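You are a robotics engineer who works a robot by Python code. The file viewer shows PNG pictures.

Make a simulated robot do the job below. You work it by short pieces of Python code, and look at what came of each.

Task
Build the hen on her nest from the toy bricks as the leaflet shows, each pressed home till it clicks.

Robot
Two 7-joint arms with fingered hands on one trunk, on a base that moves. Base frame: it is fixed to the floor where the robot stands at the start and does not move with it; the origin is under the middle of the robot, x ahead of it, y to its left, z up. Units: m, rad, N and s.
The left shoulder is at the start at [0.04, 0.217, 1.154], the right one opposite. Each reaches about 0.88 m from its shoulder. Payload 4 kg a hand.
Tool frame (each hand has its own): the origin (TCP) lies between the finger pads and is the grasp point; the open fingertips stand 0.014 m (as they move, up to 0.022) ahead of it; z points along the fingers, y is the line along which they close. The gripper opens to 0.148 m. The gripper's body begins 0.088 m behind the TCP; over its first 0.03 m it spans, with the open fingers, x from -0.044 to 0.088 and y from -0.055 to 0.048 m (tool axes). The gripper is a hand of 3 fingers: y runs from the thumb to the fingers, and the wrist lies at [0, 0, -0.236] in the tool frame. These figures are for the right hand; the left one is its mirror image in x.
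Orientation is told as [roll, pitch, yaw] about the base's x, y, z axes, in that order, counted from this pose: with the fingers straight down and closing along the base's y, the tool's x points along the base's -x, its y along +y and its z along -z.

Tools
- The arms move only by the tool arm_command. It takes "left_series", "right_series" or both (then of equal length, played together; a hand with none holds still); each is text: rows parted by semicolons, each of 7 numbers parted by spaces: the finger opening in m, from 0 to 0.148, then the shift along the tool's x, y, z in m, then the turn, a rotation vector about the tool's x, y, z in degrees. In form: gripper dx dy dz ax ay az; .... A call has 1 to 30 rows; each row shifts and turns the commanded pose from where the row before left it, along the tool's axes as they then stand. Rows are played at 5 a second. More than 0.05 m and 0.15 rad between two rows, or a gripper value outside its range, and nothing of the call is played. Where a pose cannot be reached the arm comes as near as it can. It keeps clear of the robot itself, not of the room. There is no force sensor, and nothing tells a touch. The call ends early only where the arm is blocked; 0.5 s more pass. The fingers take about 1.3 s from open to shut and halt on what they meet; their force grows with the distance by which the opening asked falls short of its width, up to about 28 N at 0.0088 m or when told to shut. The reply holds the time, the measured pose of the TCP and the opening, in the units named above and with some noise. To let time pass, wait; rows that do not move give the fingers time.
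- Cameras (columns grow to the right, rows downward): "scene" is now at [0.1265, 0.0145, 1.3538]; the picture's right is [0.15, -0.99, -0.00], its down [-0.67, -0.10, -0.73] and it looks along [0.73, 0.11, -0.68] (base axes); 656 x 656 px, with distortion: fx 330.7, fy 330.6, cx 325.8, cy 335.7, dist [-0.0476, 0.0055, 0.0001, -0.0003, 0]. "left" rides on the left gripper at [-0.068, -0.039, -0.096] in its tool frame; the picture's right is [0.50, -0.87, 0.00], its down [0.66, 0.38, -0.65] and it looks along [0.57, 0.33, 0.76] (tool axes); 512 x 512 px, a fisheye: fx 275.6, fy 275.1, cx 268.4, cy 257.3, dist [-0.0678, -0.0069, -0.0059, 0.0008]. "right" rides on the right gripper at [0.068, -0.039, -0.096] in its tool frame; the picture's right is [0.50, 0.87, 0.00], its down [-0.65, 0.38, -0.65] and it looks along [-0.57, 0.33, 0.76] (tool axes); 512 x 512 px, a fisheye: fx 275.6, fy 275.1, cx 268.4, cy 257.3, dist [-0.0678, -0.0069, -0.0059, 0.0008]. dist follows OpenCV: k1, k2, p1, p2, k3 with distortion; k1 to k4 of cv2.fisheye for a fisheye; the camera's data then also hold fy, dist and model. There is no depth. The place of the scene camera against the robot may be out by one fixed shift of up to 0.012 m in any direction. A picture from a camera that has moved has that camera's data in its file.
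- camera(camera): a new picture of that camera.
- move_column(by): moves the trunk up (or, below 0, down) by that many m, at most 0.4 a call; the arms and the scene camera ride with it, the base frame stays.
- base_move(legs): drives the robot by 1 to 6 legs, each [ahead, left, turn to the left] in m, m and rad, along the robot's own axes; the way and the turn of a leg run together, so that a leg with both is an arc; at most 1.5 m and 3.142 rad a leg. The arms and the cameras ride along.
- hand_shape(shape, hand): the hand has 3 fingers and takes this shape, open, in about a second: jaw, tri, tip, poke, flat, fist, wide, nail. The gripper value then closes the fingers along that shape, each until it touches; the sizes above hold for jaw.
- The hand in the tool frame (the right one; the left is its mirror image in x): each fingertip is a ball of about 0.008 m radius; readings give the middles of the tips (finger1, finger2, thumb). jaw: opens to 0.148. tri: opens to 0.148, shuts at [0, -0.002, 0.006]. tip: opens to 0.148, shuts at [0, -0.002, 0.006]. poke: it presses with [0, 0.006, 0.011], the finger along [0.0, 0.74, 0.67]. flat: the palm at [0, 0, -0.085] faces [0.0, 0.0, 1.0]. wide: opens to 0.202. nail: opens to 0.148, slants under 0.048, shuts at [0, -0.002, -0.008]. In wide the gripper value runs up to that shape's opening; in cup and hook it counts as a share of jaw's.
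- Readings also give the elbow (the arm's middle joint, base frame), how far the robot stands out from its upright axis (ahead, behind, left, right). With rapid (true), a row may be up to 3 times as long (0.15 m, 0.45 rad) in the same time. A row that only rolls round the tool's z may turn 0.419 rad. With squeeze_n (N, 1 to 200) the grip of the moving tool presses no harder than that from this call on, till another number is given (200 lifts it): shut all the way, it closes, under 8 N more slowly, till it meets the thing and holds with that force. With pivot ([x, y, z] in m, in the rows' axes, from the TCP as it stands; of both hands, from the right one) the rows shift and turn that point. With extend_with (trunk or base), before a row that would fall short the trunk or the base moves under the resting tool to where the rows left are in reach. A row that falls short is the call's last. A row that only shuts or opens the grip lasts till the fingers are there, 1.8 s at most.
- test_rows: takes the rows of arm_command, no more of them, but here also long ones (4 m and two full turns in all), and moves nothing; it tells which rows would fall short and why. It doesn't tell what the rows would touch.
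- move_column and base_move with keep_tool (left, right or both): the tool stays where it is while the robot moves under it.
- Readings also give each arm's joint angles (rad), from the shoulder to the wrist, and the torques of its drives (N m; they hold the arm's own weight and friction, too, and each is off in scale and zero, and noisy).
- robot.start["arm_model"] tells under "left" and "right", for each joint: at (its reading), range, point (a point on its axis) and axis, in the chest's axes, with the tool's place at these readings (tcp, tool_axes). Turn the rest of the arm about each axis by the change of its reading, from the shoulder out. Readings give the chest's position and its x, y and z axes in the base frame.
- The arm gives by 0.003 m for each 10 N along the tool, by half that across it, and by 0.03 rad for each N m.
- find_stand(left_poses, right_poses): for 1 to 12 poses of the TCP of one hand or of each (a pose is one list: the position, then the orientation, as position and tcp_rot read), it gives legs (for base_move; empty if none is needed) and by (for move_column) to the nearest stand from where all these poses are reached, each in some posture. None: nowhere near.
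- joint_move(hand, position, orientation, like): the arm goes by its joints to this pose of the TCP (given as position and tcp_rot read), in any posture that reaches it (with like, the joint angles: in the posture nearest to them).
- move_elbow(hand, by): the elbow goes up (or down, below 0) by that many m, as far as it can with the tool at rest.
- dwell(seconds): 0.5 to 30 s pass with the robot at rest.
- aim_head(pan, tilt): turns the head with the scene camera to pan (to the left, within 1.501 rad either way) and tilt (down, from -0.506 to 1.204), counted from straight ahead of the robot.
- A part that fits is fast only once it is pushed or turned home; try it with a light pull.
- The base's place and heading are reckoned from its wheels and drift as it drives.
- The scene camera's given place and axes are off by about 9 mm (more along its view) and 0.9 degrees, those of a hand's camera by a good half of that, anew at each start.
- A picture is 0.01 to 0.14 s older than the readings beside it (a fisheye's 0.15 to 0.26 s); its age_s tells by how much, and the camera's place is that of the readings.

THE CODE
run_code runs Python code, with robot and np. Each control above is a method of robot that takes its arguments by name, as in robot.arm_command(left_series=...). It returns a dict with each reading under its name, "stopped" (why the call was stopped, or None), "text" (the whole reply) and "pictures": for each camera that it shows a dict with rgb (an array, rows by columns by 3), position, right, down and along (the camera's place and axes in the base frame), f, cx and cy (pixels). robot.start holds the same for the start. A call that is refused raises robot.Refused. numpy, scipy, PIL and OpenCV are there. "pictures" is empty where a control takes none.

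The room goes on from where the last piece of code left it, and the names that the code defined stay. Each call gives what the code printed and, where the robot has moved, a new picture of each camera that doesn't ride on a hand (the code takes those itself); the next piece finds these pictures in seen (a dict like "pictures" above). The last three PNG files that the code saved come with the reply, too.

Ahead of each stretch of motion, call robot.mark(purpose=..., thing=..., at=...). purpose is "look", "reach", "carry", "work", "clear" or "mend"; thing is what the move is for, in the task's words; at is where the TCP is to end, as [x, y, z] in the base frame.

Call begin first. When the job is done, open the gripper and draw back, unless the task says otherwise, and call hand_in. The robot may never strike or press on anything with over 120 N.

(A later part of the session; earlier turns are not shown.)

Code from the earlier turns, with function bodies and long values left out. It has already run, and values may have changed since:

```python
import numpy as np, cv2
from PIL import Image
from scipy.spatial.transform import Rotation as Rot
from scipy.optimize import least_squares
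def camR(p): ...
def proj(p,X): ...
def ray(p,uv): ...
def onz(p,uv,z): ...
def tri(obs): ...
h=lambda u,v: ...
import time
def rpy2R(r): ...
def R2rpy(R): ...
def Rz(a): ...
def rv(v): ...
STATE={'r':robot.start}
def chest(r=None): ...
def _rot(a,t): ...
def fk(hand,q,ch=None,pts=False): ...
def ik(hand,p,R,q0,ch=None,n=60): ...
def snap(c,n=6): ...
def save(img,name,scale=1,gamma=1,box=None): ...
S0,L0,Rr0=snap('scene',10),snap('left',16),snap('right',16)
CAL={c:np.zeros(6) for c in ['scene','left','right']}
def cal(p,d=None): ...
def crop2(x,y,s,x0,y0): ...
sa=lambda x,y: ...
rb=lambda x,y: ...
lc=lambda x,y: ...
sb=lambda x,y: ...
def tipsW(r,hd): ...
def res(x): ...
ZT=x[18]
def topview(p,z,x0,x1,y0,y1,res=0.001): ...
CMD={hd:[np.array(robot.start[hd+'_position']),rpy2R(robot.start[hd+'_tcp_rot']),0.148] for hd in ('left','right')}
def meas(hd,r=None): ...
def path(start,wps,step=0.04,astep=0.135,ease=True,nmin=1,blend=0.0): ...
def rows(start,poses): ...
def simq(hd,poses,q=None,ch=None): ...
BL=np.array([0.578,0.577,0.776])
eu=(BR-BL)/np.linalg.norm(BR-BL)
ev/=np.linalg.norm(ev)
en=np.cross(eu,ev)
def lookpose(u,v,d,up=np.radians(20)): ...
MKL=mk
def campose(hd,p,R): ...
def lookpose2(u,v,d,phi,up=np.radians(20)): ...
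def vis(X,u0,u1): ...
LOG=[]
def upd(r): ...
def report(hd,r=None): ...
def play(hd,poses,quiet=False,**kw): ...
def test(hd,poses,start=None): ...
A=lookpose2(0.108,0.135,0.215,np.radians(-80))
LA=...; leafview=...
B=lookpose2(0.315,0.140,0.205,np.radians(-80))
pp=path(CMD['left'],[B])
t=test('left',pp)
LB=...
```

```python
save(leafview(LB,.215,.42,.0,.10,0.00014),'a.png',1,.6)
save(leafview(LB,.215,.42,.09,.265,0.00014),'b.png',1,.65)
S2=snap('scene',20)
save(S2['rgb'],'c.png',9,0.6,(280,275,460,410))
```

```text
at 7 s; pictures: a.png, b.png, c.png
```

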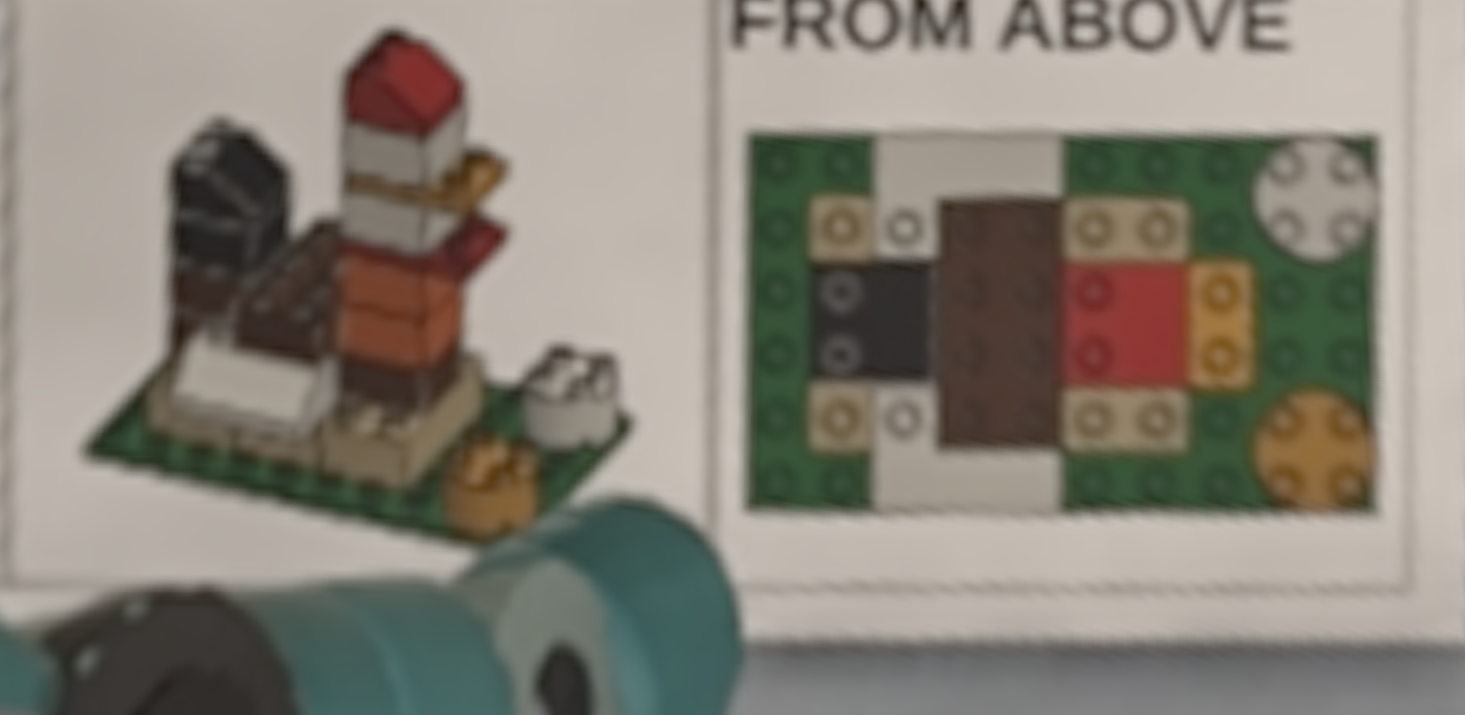

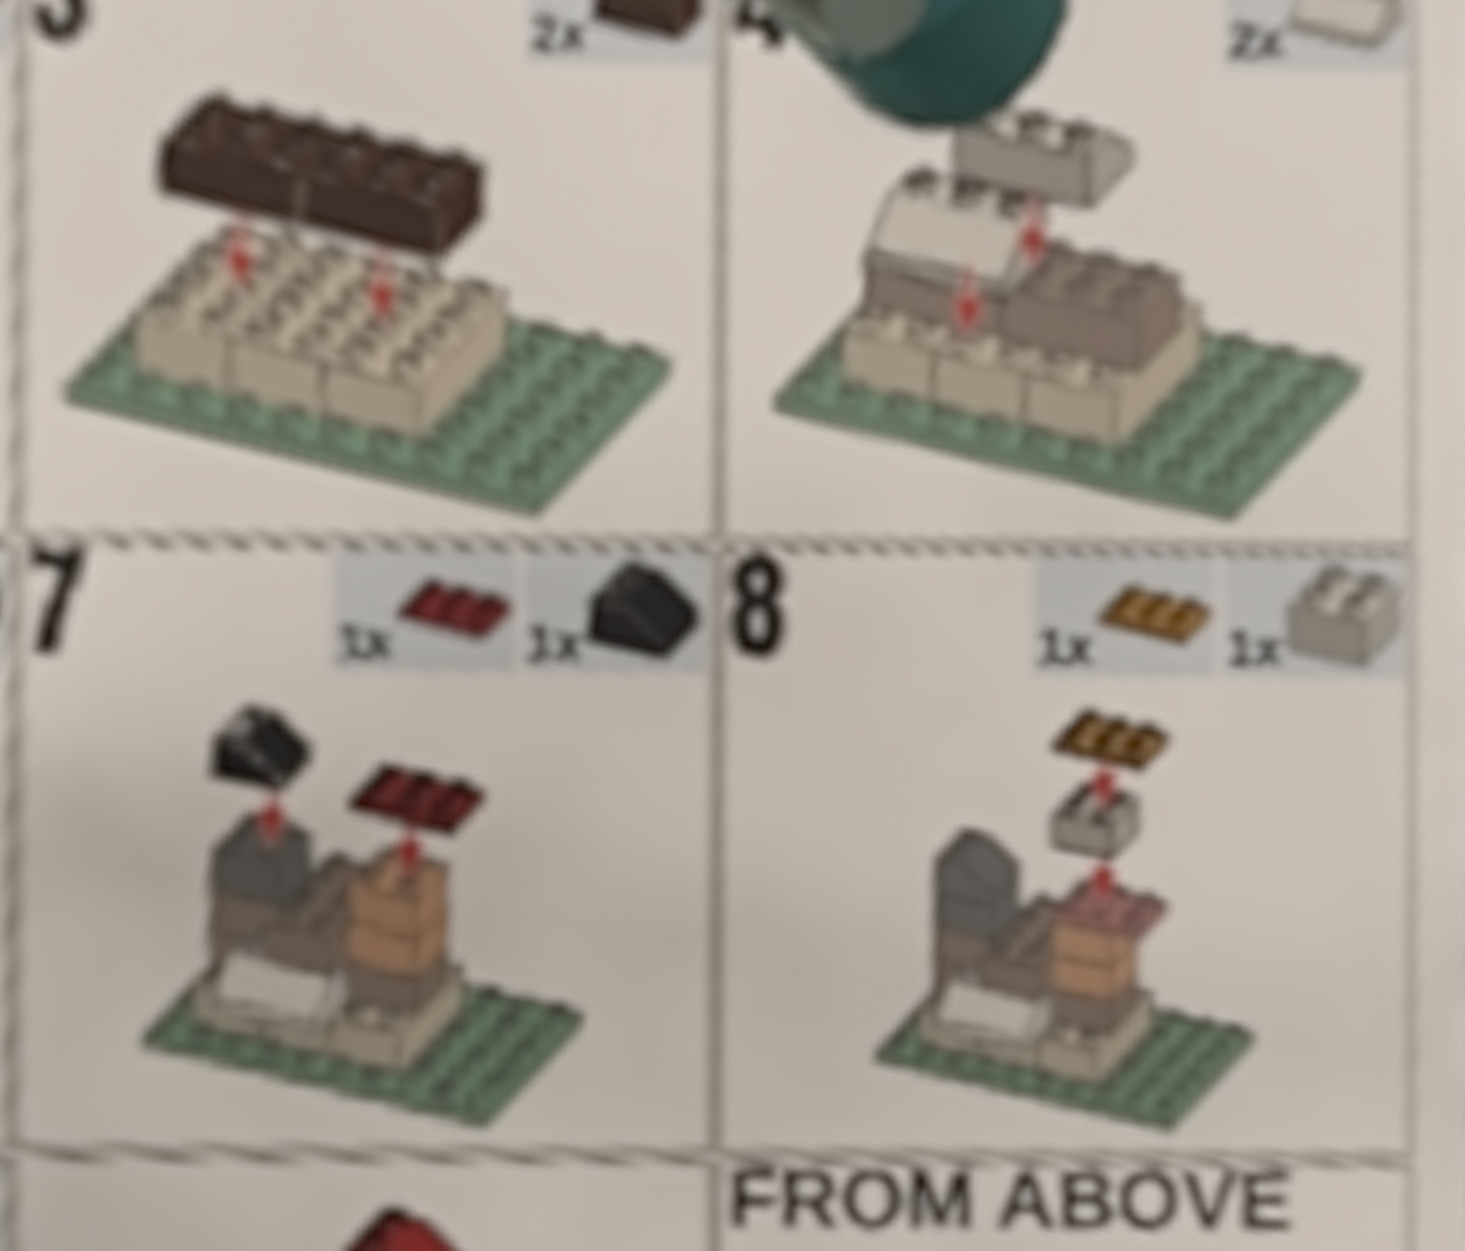

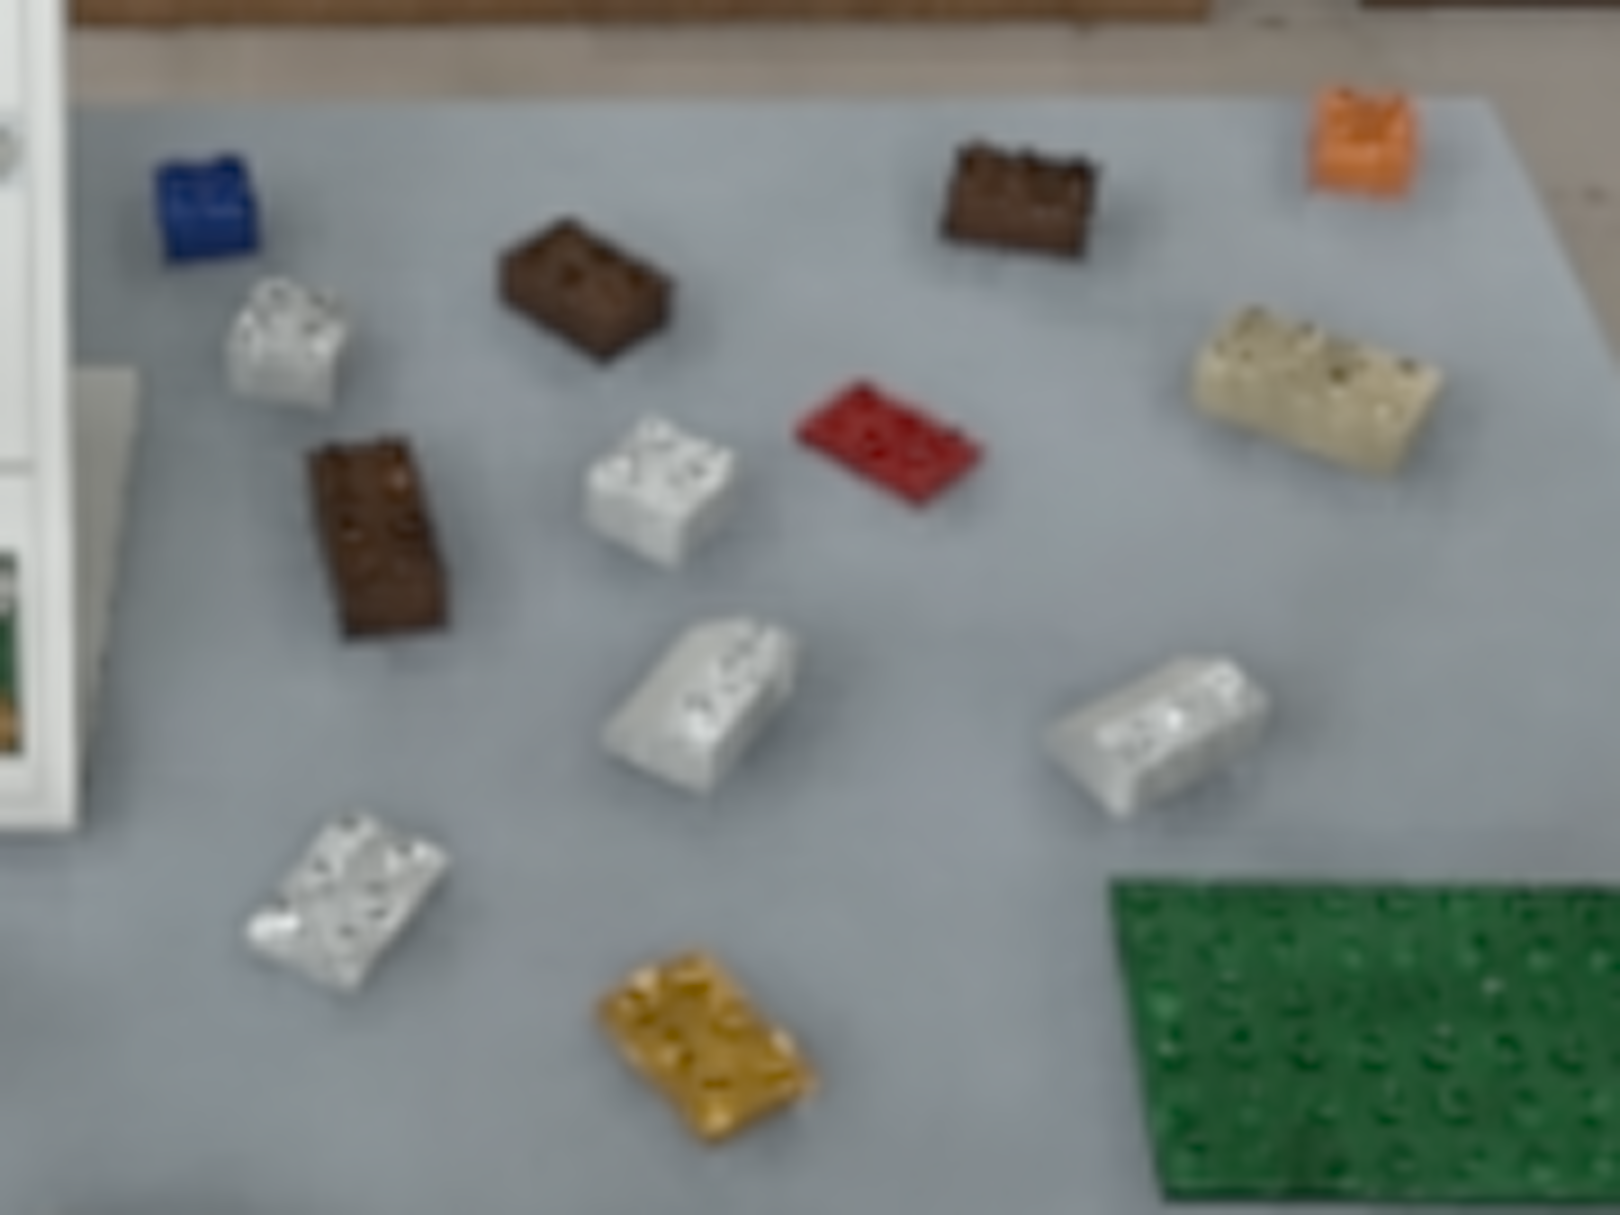

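```python
save(L0['rgb'],'a.png',4,0.4,(260,80,512,400))
save(Rr0['rgb'],'b.png',5,0.4,(270,0,512,200))
save(S2['rgb'],'c.png',2,0.5)
print(len(LOG), LOG[-1]['stands out'])
```

```text
2 [0.649, 0.276, 0.608, 0.516]
at 7 s; pictures: a.png, b.png, c.png
```

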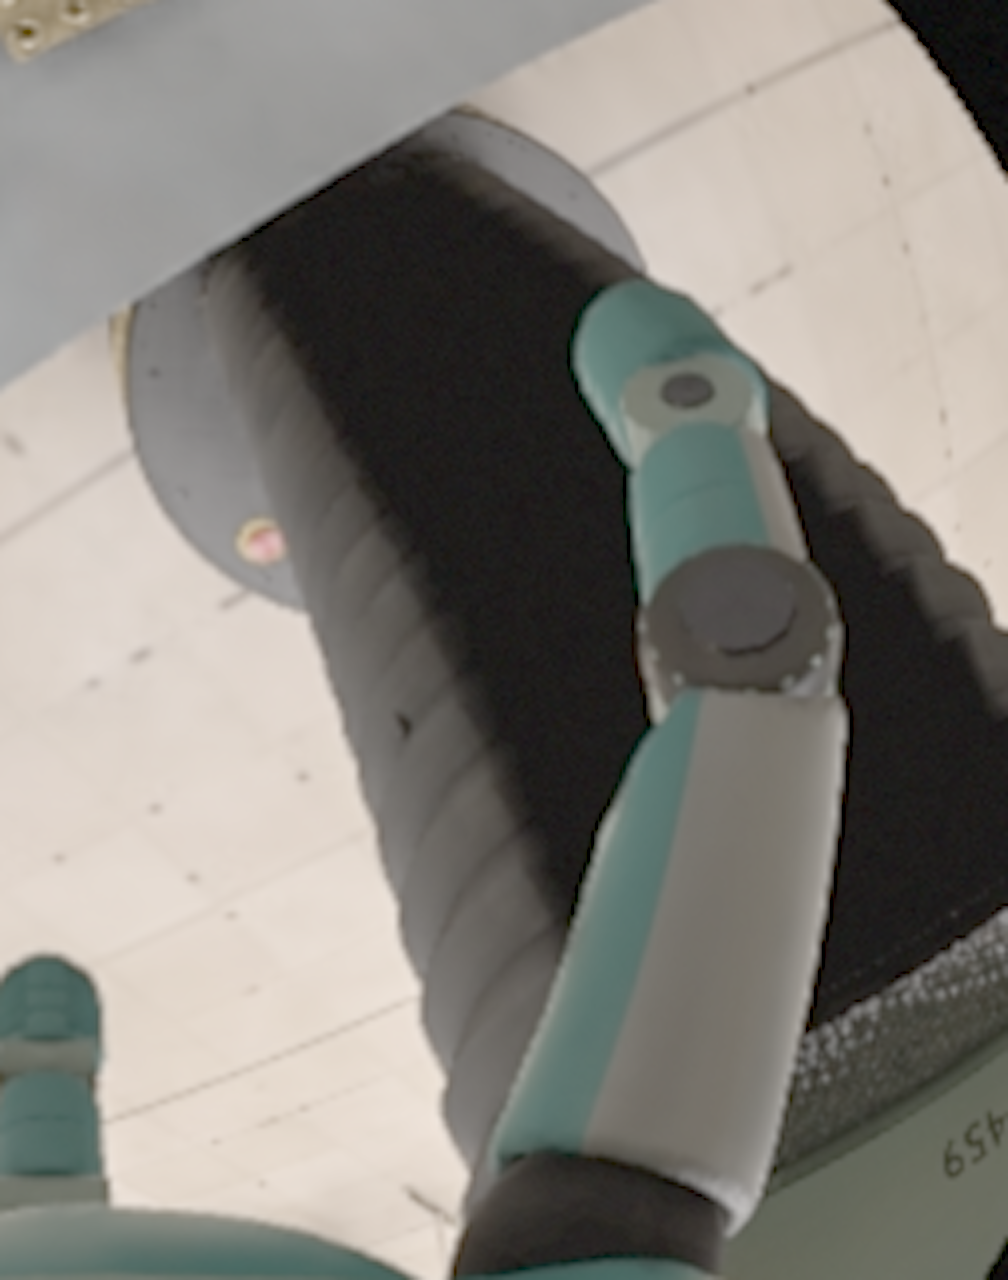

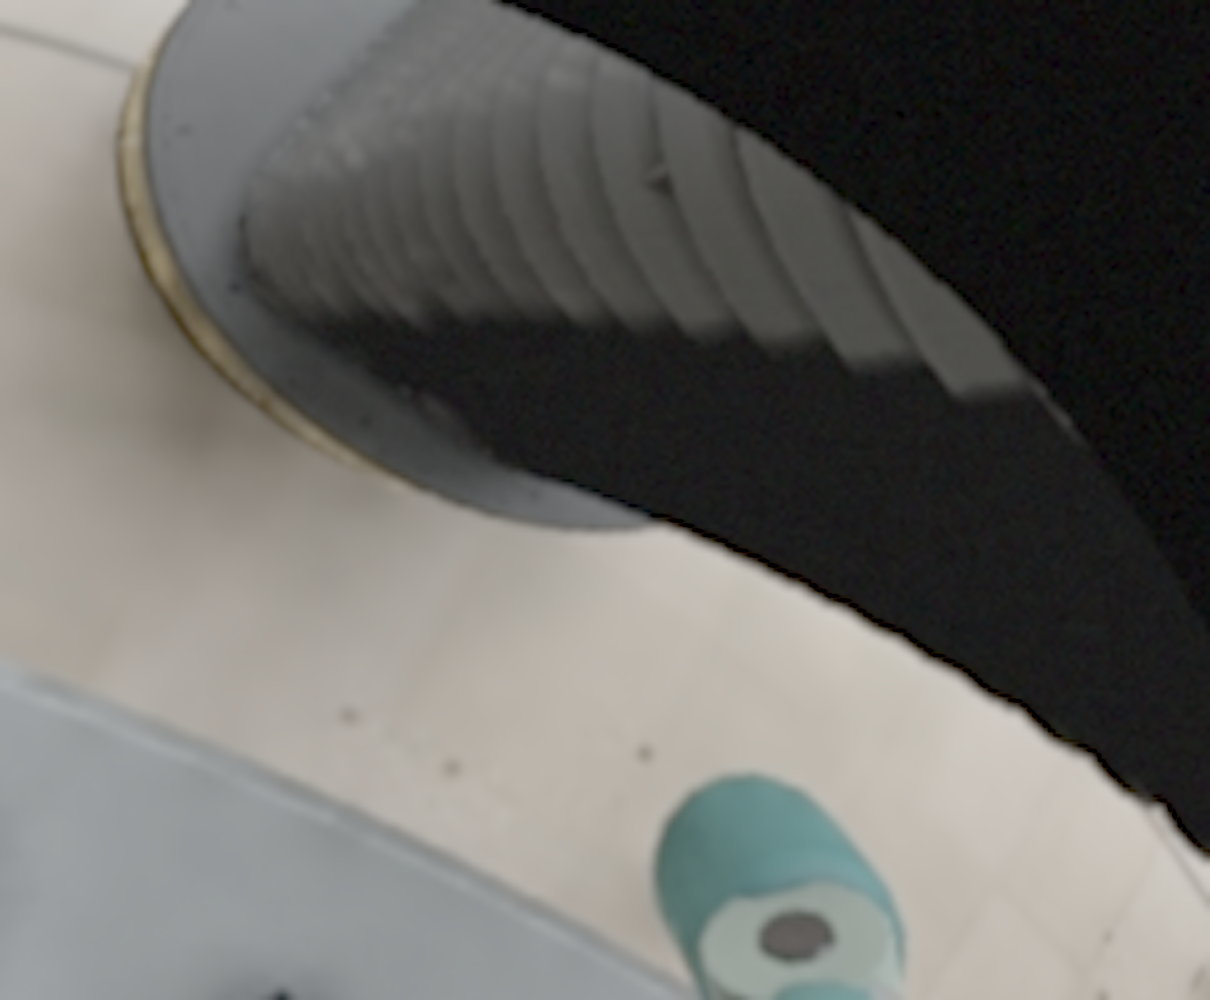

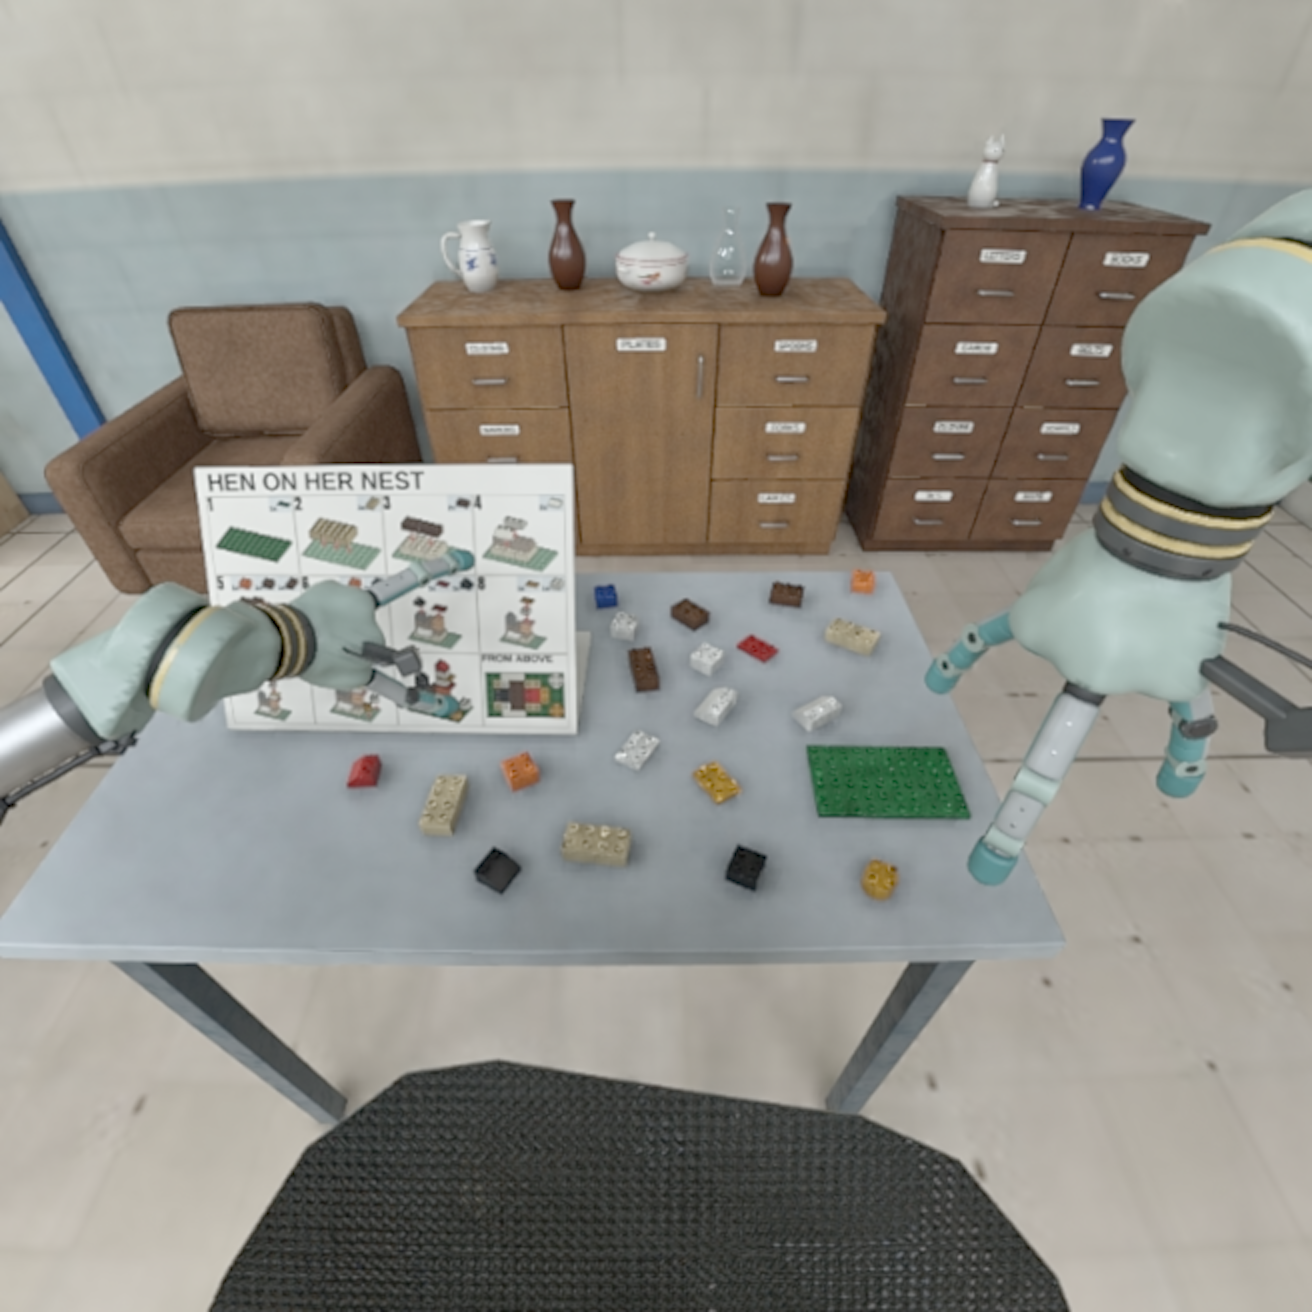

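```python
cR=cal(Rr0);cL=cal(L0);cS=cal(S2)
f=lambda x,y:crop2(x,y,5,270,0)
rim=[f(150,110),f(160,230),f(230,345),f(350,450),f(500,518),f(640,522)]
for z in (.1,.15,.2,.25,.3):
    X=onz(cR,rim,z); print(z,np.hypot(X[:,0]+.0036,X[:,1]).round(3))
foot=[f(410,10),f(300,120),f(245,230),f(280,310),f(400,385),f(495,460)]
print(onz(cR,foot,.2)); print(onz(cR,foot,.25))
g=lambda x,y:crop2(x,y,4,260,80)
print('corner line left/right cams')
for c,pts in ((cL,[g(250,250),g(340,440),g(450,640),g(545,880)]),(cR,[f(340,320),f(600,320),f(860,365),f(980,400)]),(cL,[g(440,170),g(600,290),g(900,550)]),(cR,[f(660,520),f(900,630),f(1200,850)])):
    v=ray(c,pts); print(c['position'][:2],np.degrees(np.arctan2(v[:,1],v[:,0])).round(1))
print('chest edge',[onz(cS,[h(500,1061),h(860,1117)],z) for z in (.9,1.0,1.1)])
print('legs',onz(cS,[h(343,1105),h(330,1122),h(828,1098),h(855,1112)],0))
print('cabinets',onz(cS,[h(580,556),h(832,554),h(866,551),h(1052,551),h(165,618)],0))
O=np.array([0.446,-0.334]);ea=np.array([0.9896,0.1437]);eb=np.array([-0.1437,0.9896])
def ab(X): X=np.atleast_2d(X)[:,:2]-O; return np.c_[X@ea,X@eb]
def xy(a,b): return O+a*ea+b*eb
print(ab(onz(cS,[h(343,1105),h(330,1122),h(828,1098),h(855,1112),h(580,556),h(832,554),h(866,551),h(1052,551),h(165,618)],0)))
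save(topview(Rr0,ZT+.01,0.6,1.1,-0.1,0.7,0.0006),'a.png',1,.7)
```

```text
0.1 [0.255 0.251 0.25  0.26  0.283 0.304]
0.15 [0.259 0.259 0.257 0.262 0.277 0.288]
0.2 [0.263 0.266 0.264 0.265 0.272 0.274]
0.25 [0.268 0.273 0.271 0.269 0.268 0.261]
0.3 [0.273 0.281 0.279 0.273 0.266 0.251]
[[-0.1158 -0.1536  0.2   ]
 [ 0.0456 -0.1565  0.2   ]
 [ 0.1553 -0.1368  0.2   ]
 [ 0.1974 -0.0839  0.2   ]
 [ 0.1948  0.0143  0.2   ]
 [ 0.1983  0.102   0.2   ]]
[[-0.092  -0.1576  0.25  ]
 [ 0.061  -0.1603  0.25  ]
 [ 0.1649 -0.1416  0.25  ]
 [ 0.2047 -0.0915  0.25  ]
 [ 0.2023  0.0015  0.25  ]
 [ 0.2056  0.0846  0.25  ]]
corner line left/right cams
[0.4982 0.1151] [-175.1 -177.3 -176.3 -176.7]
[ 0.3373 -0.2288] [131.2 132.2 131.7 131.5]
[0.4982 0.1151] [-145.4 -145.7 -144.1]
[ 0.3373 -0.2288] [112.6 112.7 111.7]
chest edge [array([[ 0.2486,  0.114 ,  0.9   ],
       [ 0.2477, -0.1048,  0.9   ]]), array([[ 0.2218,  0.0891,  1.    ],
       [ 0.2211, -0.081 ,  1.    ]]), array([[ 0.195 ,  0.0643,  1.1   ],
       [ 0.1945, -0.0571,  1.1   ]])]
legs [[ 0.3753  0.5958  0.    ]
 [ 0.3464  0.6065  0.    ]
 [ 0.5105 -0.2641  0.    ]
 [ 0.4938 -0.311   0.    ]]
cabinets [[ 2.1954  0.5632  0.    ]
 [ 2.3431 -0.3775  0.    ]
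 [ 2.3841 -0.5085  0.    ]
 [ 2.4963 -1.2347  0.    ]
 [ 1.6344  1.8924  0.    ]]
[[ 0.0636  0.9303]
 [ 0.0365  0.945 ]
 [ 0.0739  0.0599]
 [ 0.0506  0.0159]
 [ 1.8602  0.6364]
 [ 1.8712 -0.3157]
 [ 1.8928 -0.4512]
 [ 1.8996 -1.186 ]
 [ 1.496   2.0325]]
at 7 s; pictures: a.png
```

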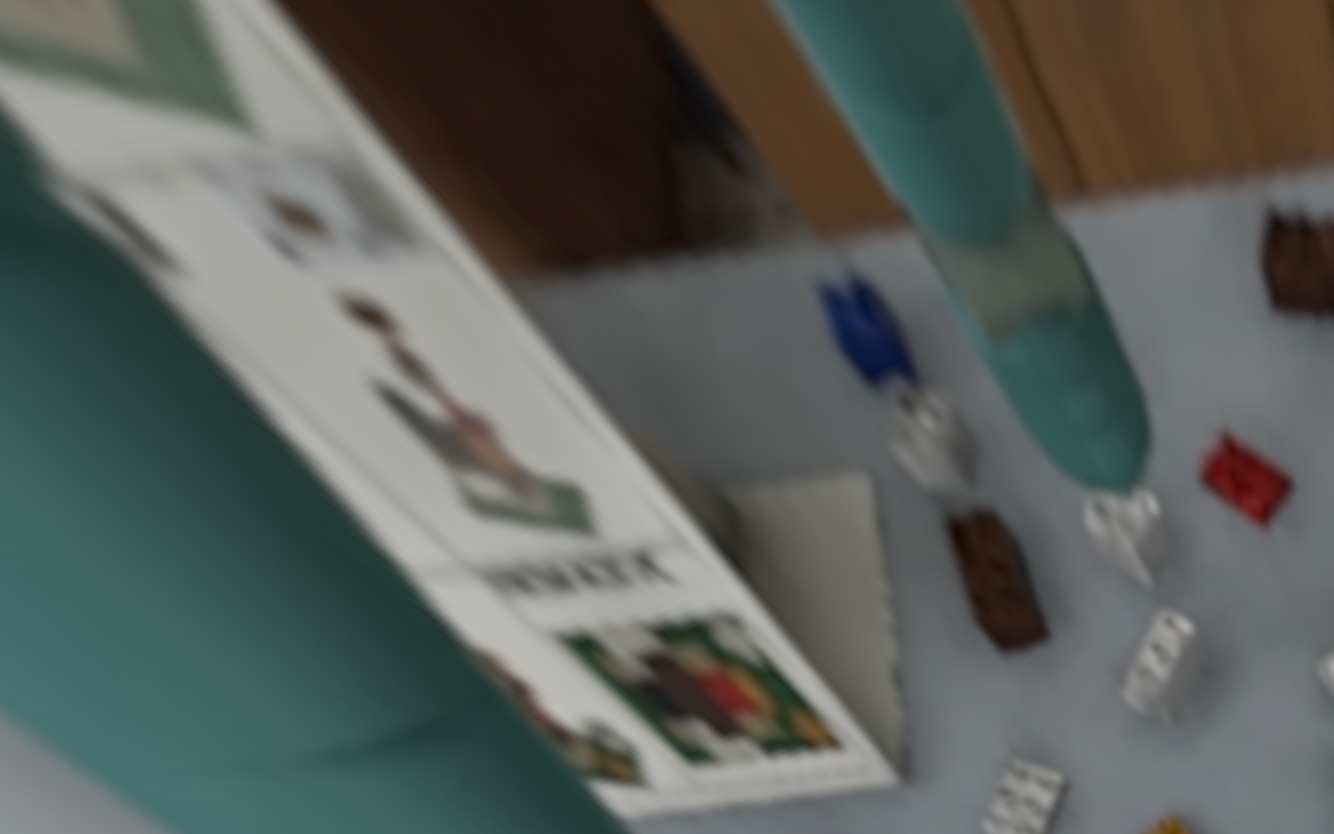

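```python
from scipy.ndimage import map_coordinates, gaussian_filter
PT=0.016; HB=0.0192; HP=0.0064; HS=0.0036; RS=0.0048; CLR=0.0001; HBASE=0.004; LIP=0.004
def prism(poly,y0,y1):
    "poly in (x,z), counter-clockwise; extruded along y"
    n=len(poly); V=np.array([[x,y0,z] for x,z in poly]+[[x,y1,z] for x,z in poly])
    Fs=[list(range(n)),list(range(n,2*n))]+[[i,(i+1)%n,n+(i+1)%n,n+i] for i in range(n)]
    return V,Fs
def mkmodel(kind,nx=2,ny=2,H=None):
    H=H or HB; a=nx*PT/2-CLR; b=ny*PT/2-CLR
    st=[((i-(nx-1)/2)*PT,(j-(ny-1)/2)*PT) for i in range(nx) for j in range(ny)]
    if kind=='box': V,Fs=prism([(-a,0),(a,0),(a,H),(-a,H)],-b,b)
    elif kind=='slope':
        V,Fs=prism([(-a,0),(a,0),(a,LIP),(0,H),(-a,H)],-b,b); st=[s for s in st if s[0]<0]
    else:
        n=32; t=np.arange(n)*2*np.pi/n; V=np.array([[a*np.cos(x),a*np.sin(x),z] for z in (0,H) for x in t])
        Fs=[list(range(n)),list(range(n,2*n))]+[[i,(i+1)%n,n+(i+1)%n,n+i] for i in range(n)]
    c=V.mean(0);N=[];D=[]
    for f in Fs:
        nn=np.cross(V[f[1]]-V[f[0]],V[f[2]]-V[f[1]]);nn/=np.linalg.norm(nn)
        if nn@(V[f[0]]-c)<0: nn=-nn
        N.append(nn);D.append(nn@V[f[0]])
    E={}
    for k,f in enumerate(Fs):
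        for i in range(len(f)): E.setdefault(tuple(sorted((f[i],f[(i+1)%len(f)]))),[]).append(k)
    return dict(kind=kind,nx=nx,ny=ny,H=H,V=V,F=Fs,N=np.array(N),D=np.array(D),E=E,studs=np.array(st))
def T4(R,t): T=np.eye(4);T[:3,:3]=R;T[:3,3]=t;return T
def Txy(x,y,z,yaw): return T4(Rz(yaw),[x,y,z])
def ap(T,X): return np.asarray(X)@T[:3,:3].T+T[:3,3]
inv=np.linalg.inv
def samples(m,T,cam,ds=0.0012,studs=True):
    "edge samples in the model frame: P, tangent, type (0 silhouette,1 crease,2 stud rim, 3 stud hole)"
    c=ap(inv(T),cam); front=m['N']@c-m['D']>0.0015; P=[];Tg=[];K=[]
    for (i,j),fs in m['E'].items():
        nf=int(front[fs[0]])+int(front[fs[1]])
        if nf==0: continue
        if nf==2 and m['N'][fs[0]]@m['N'][fs[1]]>0.95: continue
        a,b=m['V'][i],m['V'][j]; Ln=np.linalg.norm(b-a); rnd=m['kind']=='round' and Ln<0.004
        mg=0 if rnd else 0.0012
        if Ln<2*mg+2e-4: continue
        n=max(1,int((Ln-2*mg)/ds))
        for s in (np.arange(n)+.5)/n*(Ln-2*mg)+mg: P.append(a+(b-a)*s/Ln);Tg.append((b-a)/Ln);K.append(nf-1)
    if studs:
        for sx,sy in m['studs']:
            for t in np.arange(12)*np.pi/6:
                P.append([sx+RS*np.cos(t),sy+RS*np.sin(t),m['H']+HS]);Tg.append([-np.sin(t),np.cos(t),0]);K.append(2)
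    return np.array(P),np.array(Tg),np.array(K)
def hit(m,T,cam,Pw,grow=0.0,studs=True):
    "which world points are hidden from cam by this model"
    Ti=inv(T);c=ap(Ti,cam);P=ap(Ti,Pw);d=P-c;Ln=np.linalg.norm(d,axis=1)
    num=(m['D']+grow)-m['N']@c; den=d@m['N'].T
    with np.errstate(divide='ignore',invalid='ignore'): t=num/den
    t0=np.where(den<0,t,-np.inf).max(1); t1=np.where(den>0,t,np.inf).min(1)
    h_=(t0<t1-0.0004/Ln)&(t0<1-(0.0008+2.5*grow)/Ln)&(t1>0)
    if studs and len(m['studs'])<30:
        for zz in (m['H']+HS*.3,m['H']+HS*.65,m['H']+HS):
            tt=(zz-c[2])/d[:,2]; Q=c[:2]+d[:,:2]*tt[:,None]
            dd=np.linalg.norm(Q[:,None]-m['studs'][None],axis=2).min(1)
            h_|=(dd<RS+0.0005)&(tt<1-0.0008/Ln)&(tt>0)
    return h_
def prep(p):
    if 'lab' not in p:
        a=np.clip(p['rgb'],0,255)/255.; p['lab']=(a**0.75*255).astype(np.float32)
    return p['lab']
def visible(p,m,T,others=(),ds=0.0012,studs=True,mask=None):
    c=cal(p);cam=c['position'];P,Tg,K=samples(m,T,cam,ds,studs);Pw=ap(T,P)
    ok=~hit(m,T,cam,Pw)
    for mo,To in others: ok&=~hit(mo,To,cam,Pw,0.0003)
    uv=proj(c,Pw);Hh,W=p['rgb'].shape[:2]
    ok&=(uv[:,0]>4)&(uv[:,0]<W-5)&(uv[:,1]>4)&(uv[:,1]<Hh-5)&((Pw-cam)@c['along']>0)
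    if c['model']=='fisheye': ok&=np.hypot(uv[:,0]-c['cx'],uv[:,1]-c['cy'])<262
    mask=p.get('mask') if mask is None else mask
    if mask is not None:
        ii=np.clip(np.round(uv).astype(int),0,W-1); ok&=mask[ii[:,1],ii[:,0]]>0
    return P[ok],Tg[ok],K[ok]
def findedges(p,c,Pw,Tw,rng,sig=None):
    uv=proj(c,Pw);t=proj(c,Pw+Tw*1e-4)-uv;t/=np.linalg.norm(t,axis=1)[:,None];n=np.c_[-t[:,1],t[:,0]]
    s=np.arange(-rng-1,rng+1.01,.25);img=prep(p);prof=0
    for o in (-.8,0,.8):
        Q=(uv[:,None]+n[:,None]*s[None,:,None]+t[:,None]*o).astype(np.float32)
        prof=prof+cv2.remap(img,Q[...,0],Q[...,1],cv2.INTER_CUBIC)/3
    g=np.linalg.norm(prof[:,6:]-prof[:,:-6],axis=2)/1.5; s=s[3:-3]
    w=g*np.exp(-.5*(s/(sig or rng))**2)
    loc=np.zeros_like(g,bool);loc[:,1:-1]=(g[:,1:-1]>=g[:,:-2])&(g[:,1:-1]>=g[:,2:])
    k=np.argmax(w*loc,1);k=np.clip(k,1,len(s)-2);i=np.arange(len(k))
    a,b,cc=g[i,k-1],g[i,k],g[i,k+1];off=s[k]+.25*np.clip(.5*(a-cc)/np.minimum(a-2*b+cc,-1e-6),-1,1)
    return uv+n*off[:,None],n,np.where(loc[i,k],b,0)
def overlay(p,objs,name,scale=6,pad=25,box=None,gamma=.65,dots=None,ret=False,studs=True):
    c=cal(p);U=[]
    for i,(m,T) in enumerate(objs):
        P,Tg,K=visible(p,m,T,[o for j,o in enumerate(objs) if j!=i],studs=studs)
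        if len(P):U.append(proj(c,ap(T,P)))
    U=np.vstack(U);Hh,W=p['rgb'].shape[:2]
    if box is None: box=[max(0,int(U[:,0].min()-pad)),max(0,int(U[:,1].min()-pad)),min(W,int(U[:,0].max()+pad)),min(Hh,int(U[:,1].max()+pad))]
    scale=min(scale,1400/max(box[2]-box[0],box[3]-box[1]))
    a=cv2.resize(p['rgb'][box[1]:box[3],box[0]:box[2]],None,fx=scale,fy=scale,interpolation=cv2.INTER_CUBIC)
    a=(255*(np.clip(a,0,255)/255)**gamma).astype(np.uint8)
    for u in U: cv2.circle(a,tuple(np.round(((u-box[:2]+.5)*scale-.5)*16).astype(int)),18,(255,0,255),-1,cv2.LINE_AA,4)
    if dots is not None:
        for u in dots: cv2.circle(a,tuple(np.round((u-box[:2]+.5)*scale-.5).astype(int)),4,(0,255,255),1,cv2.LINE_AA)
    if ret: return a
    Image.fromarray(a).save(name)
KW=np.array([1,.7,.35])
def fitgen(build,x0,prior=None,rngs=(6,4,2.5,1.5,1.5),ds=0.0012,studs=False,gmin=3,verbose=False):
    """build(x)-> list of (picture, camera dict, [(model,T,use)]); edge fit over x"""
    x=np.array(x0,float)
    for rng in rngs:
        C=[]
        for vi,(p,c,objs) in enumerate(build(x)):
            q=dict(p);q.update({k:c[k] for k in ('position','right','down','along')});q['cam']='none';prep(p);q['lab']=p['lab']
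            for oi,(m,T,use) in enumerate(objs):
                if not use: continue
                P,Tg,K=visible(q,m,T,[(o[0],o[1]) for j,o in enumerate(objs) if j!=oi],ds*(2 if m['nx']>6 else 1),studs and rng<3)
                if len(P)==0: continue
                e,n,g=findedges(q,c,ap(T,P),Tg@T[:3,:3].T,rng)
                w=np.clip((g-gmin)/10,0,1)*KW[K]*use;k=w>0
                if k.any(): C.append((vi,oi,P[k],e[k],n[k],w[k]))
        def rs(x,pr=True):
            B=build(x);o=[((proj(B[vi][1],ap(B[vi][2][oi][1],P))-e)*n).sum(1)*w for vi,oi,P,e,n,w in C]
            if pr:
                sc=max(.35,rng/5);o=[np.sign(r)*sc*np.sqrt(np.log1p((r/sc)**2))/0.6 for r in o]
                if prior is not None:o.append(prior(x))
            return np.concatenate(o)
        sol=least_squares(rs,x,x_scale='jac',max_nfev=25,diff_step=None);x=sol.x
    r=rs(x,False);J=sol.jac;sd=np.sqrt(np.diag(np.linalg.pinv(J.T@J)))
    return x,dict(n=len(r),med=round(float(np.median(np.abs(r))),3),inl=round(float((np.abs(r)<.5).mean()),2),sd=sd)
CAL['none']=np.zeros(6)
M={'b24':mkmodel('box',4,2),'b23':mkmodel('box',3,2),'b22':mkmodel('box',2,2),'p23':mkmodel('box',3,2,HP),'s22':mkmodel('slope',2,2),'s23':mkmodel('slope',2,3),'r22':mkmodel('round',2,2),'base':mkmodel('box',10,6,HBASE)}
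def fitflat(ps,m,x0,z=None,freez=False,others=(),**kw):
    z=ZT if z is None else z; cs=[cal(p) for p in ps]
    def build(x): return [(p,c,[(m,Txy(x[0],x[1],x[3] if freez else z,x[2]),1)]+[(a,b,0) for a,b in others]) for p,c in zip(ps,cs)]
    return fitgen(build,list(x0[:3])+([z] if freez else []),**kw)
D2=np.radians
# name: model, x, y, yaw (slopes descend toward their +x)
PC={'tan2':('b24',.510,.275,D2(3)),'tan1':('b24',.485,.107,D2(90)),'tan3':('b24',.853,-.17,D2(62)),'br23a':('b23',.873,.052,D2(45)),'br23b':('b23',.94,-.085,D2(85)),
'br24':('b24',.747,.10,D2(15)),'ws1':('s23',.695,.003,D2(72)),'ws2':('s23',.70,-.115,D2(52)),'or1':('b22',.565,.209,D2(30)),'or2':('b22',.988,-.199,D2(-3)),
'blk':('b22',.48,-.041,D2(-12)),'blks':('s22',.443,.196,D2(-115)),'redp':('p23',.81,-.044,D2(55)),'yelp':('p23',.58,-.005,D2(38)),'w22a':('b22',.78,.02,D2(-28)),
'w22b':('b22',.832,.138,D2(0)),'reds':('s22',.535,.38,D2(185)),'yr':('r22',.4845,-.167,D2(20)),'blue':('b22',.896,.178,D2(15)),'wp':('p23',.612,.087,D2(-20)),'base':('base',.613,-.188,D2(-83))}
PS={}
for n,(k,x,y,a) in PC.items():
    xx,info=fitflat([S2],M[k],[x,y,a],rngs=(3,2,1.5,1.2));PS[n]=xx;print(n,xx[:2],np.degrees(xx[2]).round(1),info['med'],info['inl'])
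overlay(S2,[(M[PC[n][0]],Txy(*PS[n][:2],ZT,PS[n][2])) for n in PC if PS[n][1]<0.19],'a.png',8,8,studs=False)
overlay(S2,[(M[PC[n][0]],Txy(*PS[n][:2],ZT,PS[n][2])) for n in PC if PS[n][1]>=0.19],'b.png',8,8,studs=False)
```

```text
tan2 [0.5114 0.2751] 3.8 0.176 0.81
tan1 [0.4851 0.1081] 91.7 0.261 0.8
tan3 [ 0.8546 -0.1718] 63.3 0.195 0.77
br23a [0.8729 0.0527] 49.5 0.192 0.78
br23b [ 0.9396 -0.0837] 82.7 0.157 0.94
br24 [0.7487 0.1005] 17.3 0.225 0.84
ws1 [0.6995 0.0048] 65.8 0.198 0.9
ws2 [ 0.7054 -0.1165] 41.9 0.201 0.89
or1 [0.5647 0.2089] 36.3 0.232 0.85
or2 [ 0.9886 -0.1974] -6.3 0.175 0.94
blk [ 0.48 -0.04] -15.4 0.28 0.81
blks [0.4437 0.1959] -111.0 0.166 0.71
redp [ 0.818  -0.0454] 54.3 0.297 0.74
yelp [ 0.5843 -0.0046] 41.0 0.174 0.77
w22a [0.7793 0.0208] -26.6 0.137 0.89
w22b [0.8325 0.1405] 3.6 0.269 0.69
reds [0.5393 0.3815] 197.0 0.286 0.69
yr [ 0.4832 -0.1674] 20.1 0.234 0.88
blue [0.8975 0.178 ] 16.1 0.173 0.96
wp [0.6192 0.0878] -20.4 0.261 0.61
base [ 0.612 -0.188] -84.0 0.379 0.6
at 7 s; pictures: a.png, b.png
```

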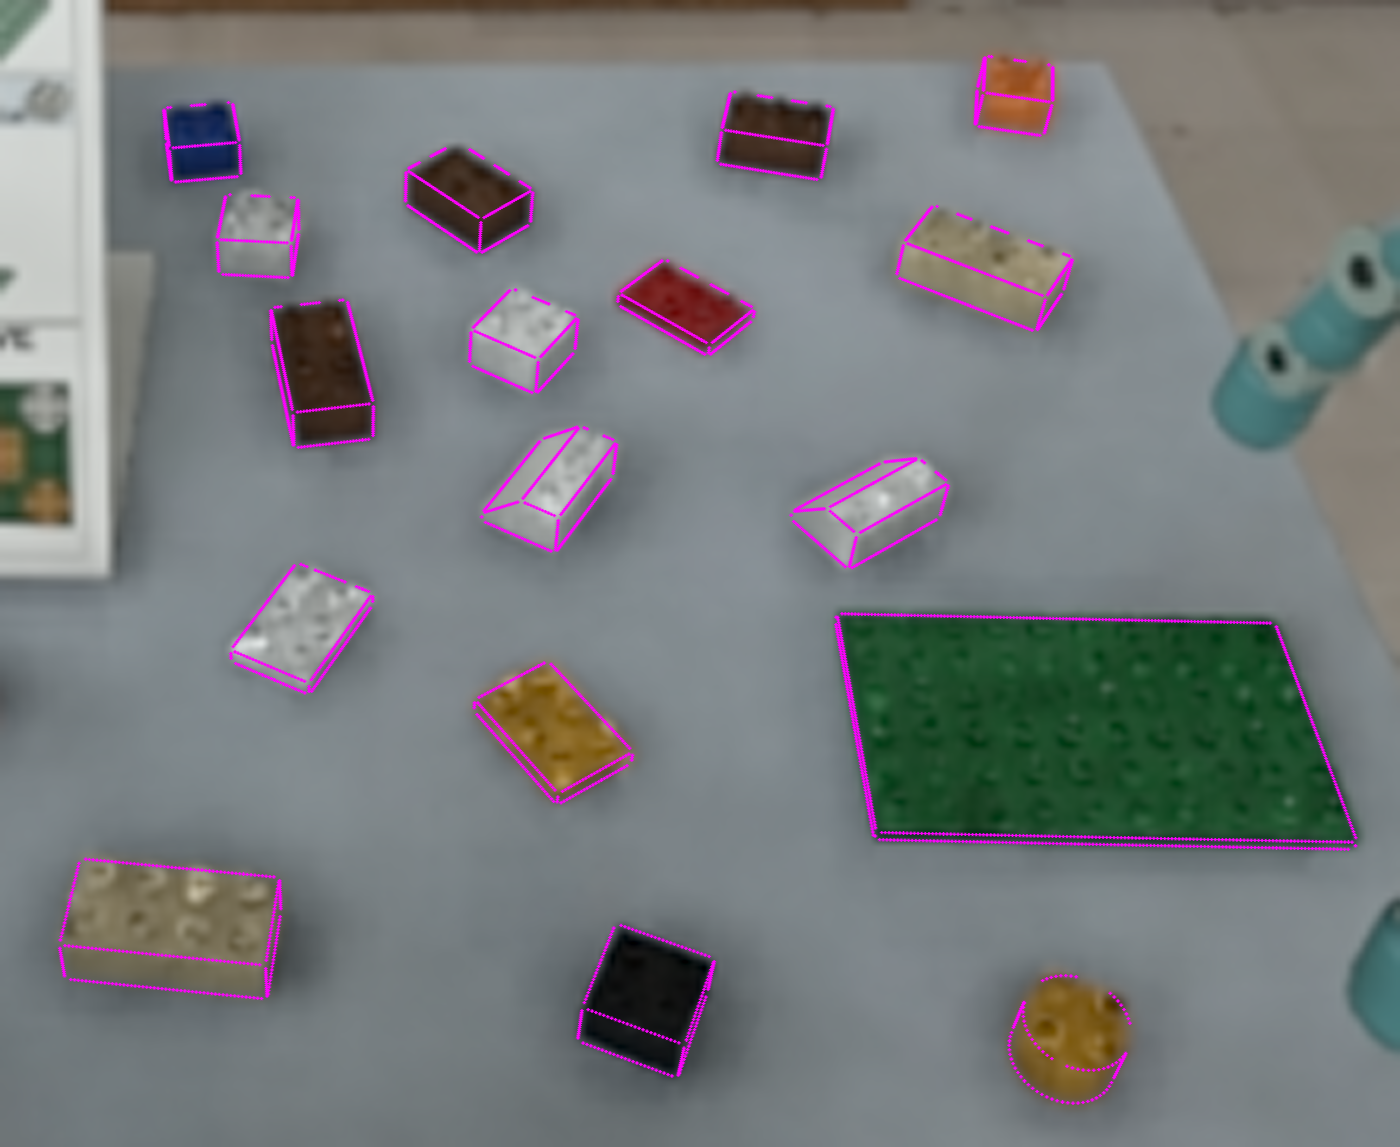

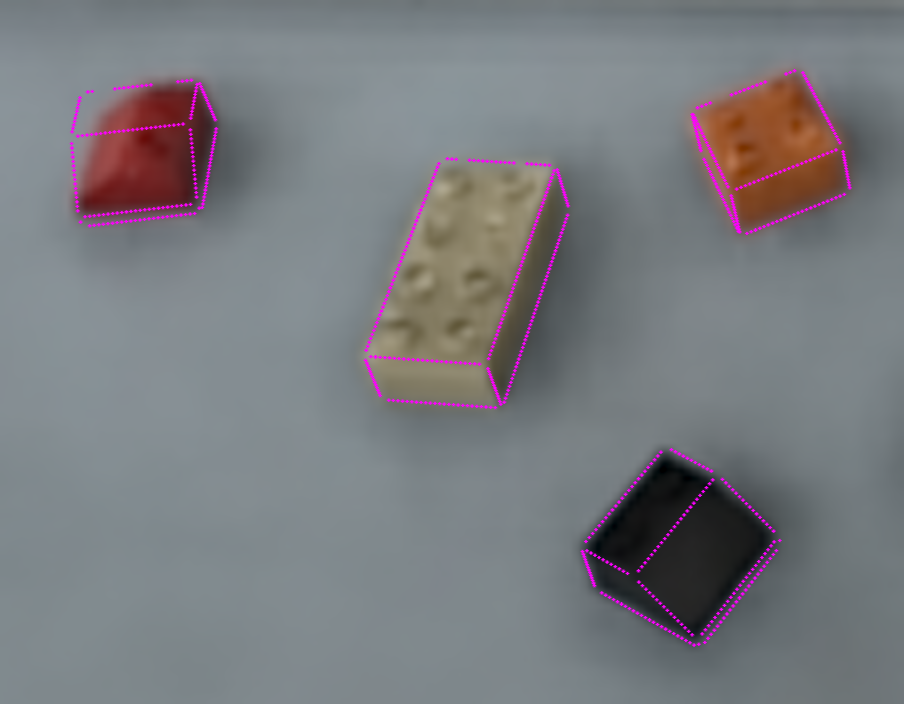

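```python
PS['reds'],info=fitflat([S2],M['s22'],[.539,.381,D2(107)],rngs=(3,2,1.5,1.2));print(PS['reds'],info)
mkR=np.zeros((512,512),np.uint8); cv2.circle(mkR,(268,257),270,1,-1)
for poly in ([(200,310),(240,345),(205,420),(195,570),(275,810),(305,880),(150,880),(90,560),(90,490),(135,370)],
             [(835,305),(900,350),(948,500),(930,650),(860,910),(695,900),(740,800),(835,540),(800,350)],
             [(485,660),(552,660),(560,900),(468,900)],[(140,870),(500,890),(880,900),(880,1024),(140,1024)]):
    cv2.fillPoly(mkR,[np.array(poly)//2],0)
er=lambda m,k=5:cv2.erode(m,np.ones((k,k),np.uint8))
for p in (L0,LA,LB):p['mask']=er(MKL)
Rr0['mask']=er(mkR)
use={id(S2):list(PC),id(L0):['tan1','tan2','or1','blk','blks'],id(Rr0):[n for n in PC if n not in('tan2','reds','blks','w22a')],id(LA):['reds'],id(LB):['or1','tan2','reds','br24','br23a']}
pics=[S2,L0,Rr0,LA,LB];nm=list(PC)
def buildall(x):
    D={'scene':x[0:6],'left':x[6:12],'right':x[12:18]};zt=x[18];Y=x[19:].reshape(-1,3)
    TT={n:Txy(y[0],y[1],zt,y[2]) for n,y in zip(nm,Y)}
    return [(p,cal(p,D[p['cam']]),[(M[PC[n][0]],TT[n],1) for n in use[id(p)]]) for p in pics]
pri=lambda x:np.r_[x[0:3]/.008,x[3:6]/.009,x[6:9]/.003,x[9:12]/.005,x[12:15]/.003,x[15:18]/.005]*3
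t0=time.time()
x,info=fitgen(buildall,np.r_[CAL['scene'],CAL['left'],CAL['right'],ZT,np.concatenate([PS[n] for n in nm])],pri,rngs=(4,2.5,1.5),ds=0.003)
print(time.time()-t0,x[:18].reshape(3,6),x[18],info['n'],info['med'],info['inl'],info['sd'][:19])
for i,c in enumerate(['scene','left','right']):CAL[c]=x[6*i:6*i+6].copy()
ZT=x[18]
for n,y in zip(nm,x[19:].reshape(-1,3)):PS[n]=y.copy()
OB=lambda n:(M[PC[n][0]],Txy(PS[n][0],PS[n][1],ZT,PS[n][2]))
overlay(L0,[OB(n) for n in use[id(L0)]],'a.png',8,8)
overlay(LB,[OB(n) for n in use[id(LB)]],'b.png',8,8)
overlay(Rr0,[OB(n) for n in use[id(Rr0)]],'c.png',8,8,studs=False)
```

```text
[0.5408 0.3828 1.8076] {'n': 194, 'med': 0.177, 'inl': 0.78, 'sd': array([0.0003, 0.0002, 0.015 ])}
59.20774865150452 [[ 0.0112 -0.0006  0.0022  0.0024  0.0101  0.0024]
 [-0.0042 -0.0012 -0.0058  0.005  -0.0018 -0.0008]
 [ 0.0023 -0.0046 -0.0006  0.0063  0.0038 -0.0022]] 0.7701483337642503 3365 0.261 0.74 [0.0011 0.0011 0.0009 0.0013 0.0014 0.001  0.0005 0.0007 0.0004 0.0012 0.0013 0.001  0.0007 0.0007 0.0007 0.0011 0.0011 0.001  0.0007]
at 7 s; pictures: a.png, b.png, c.png
```

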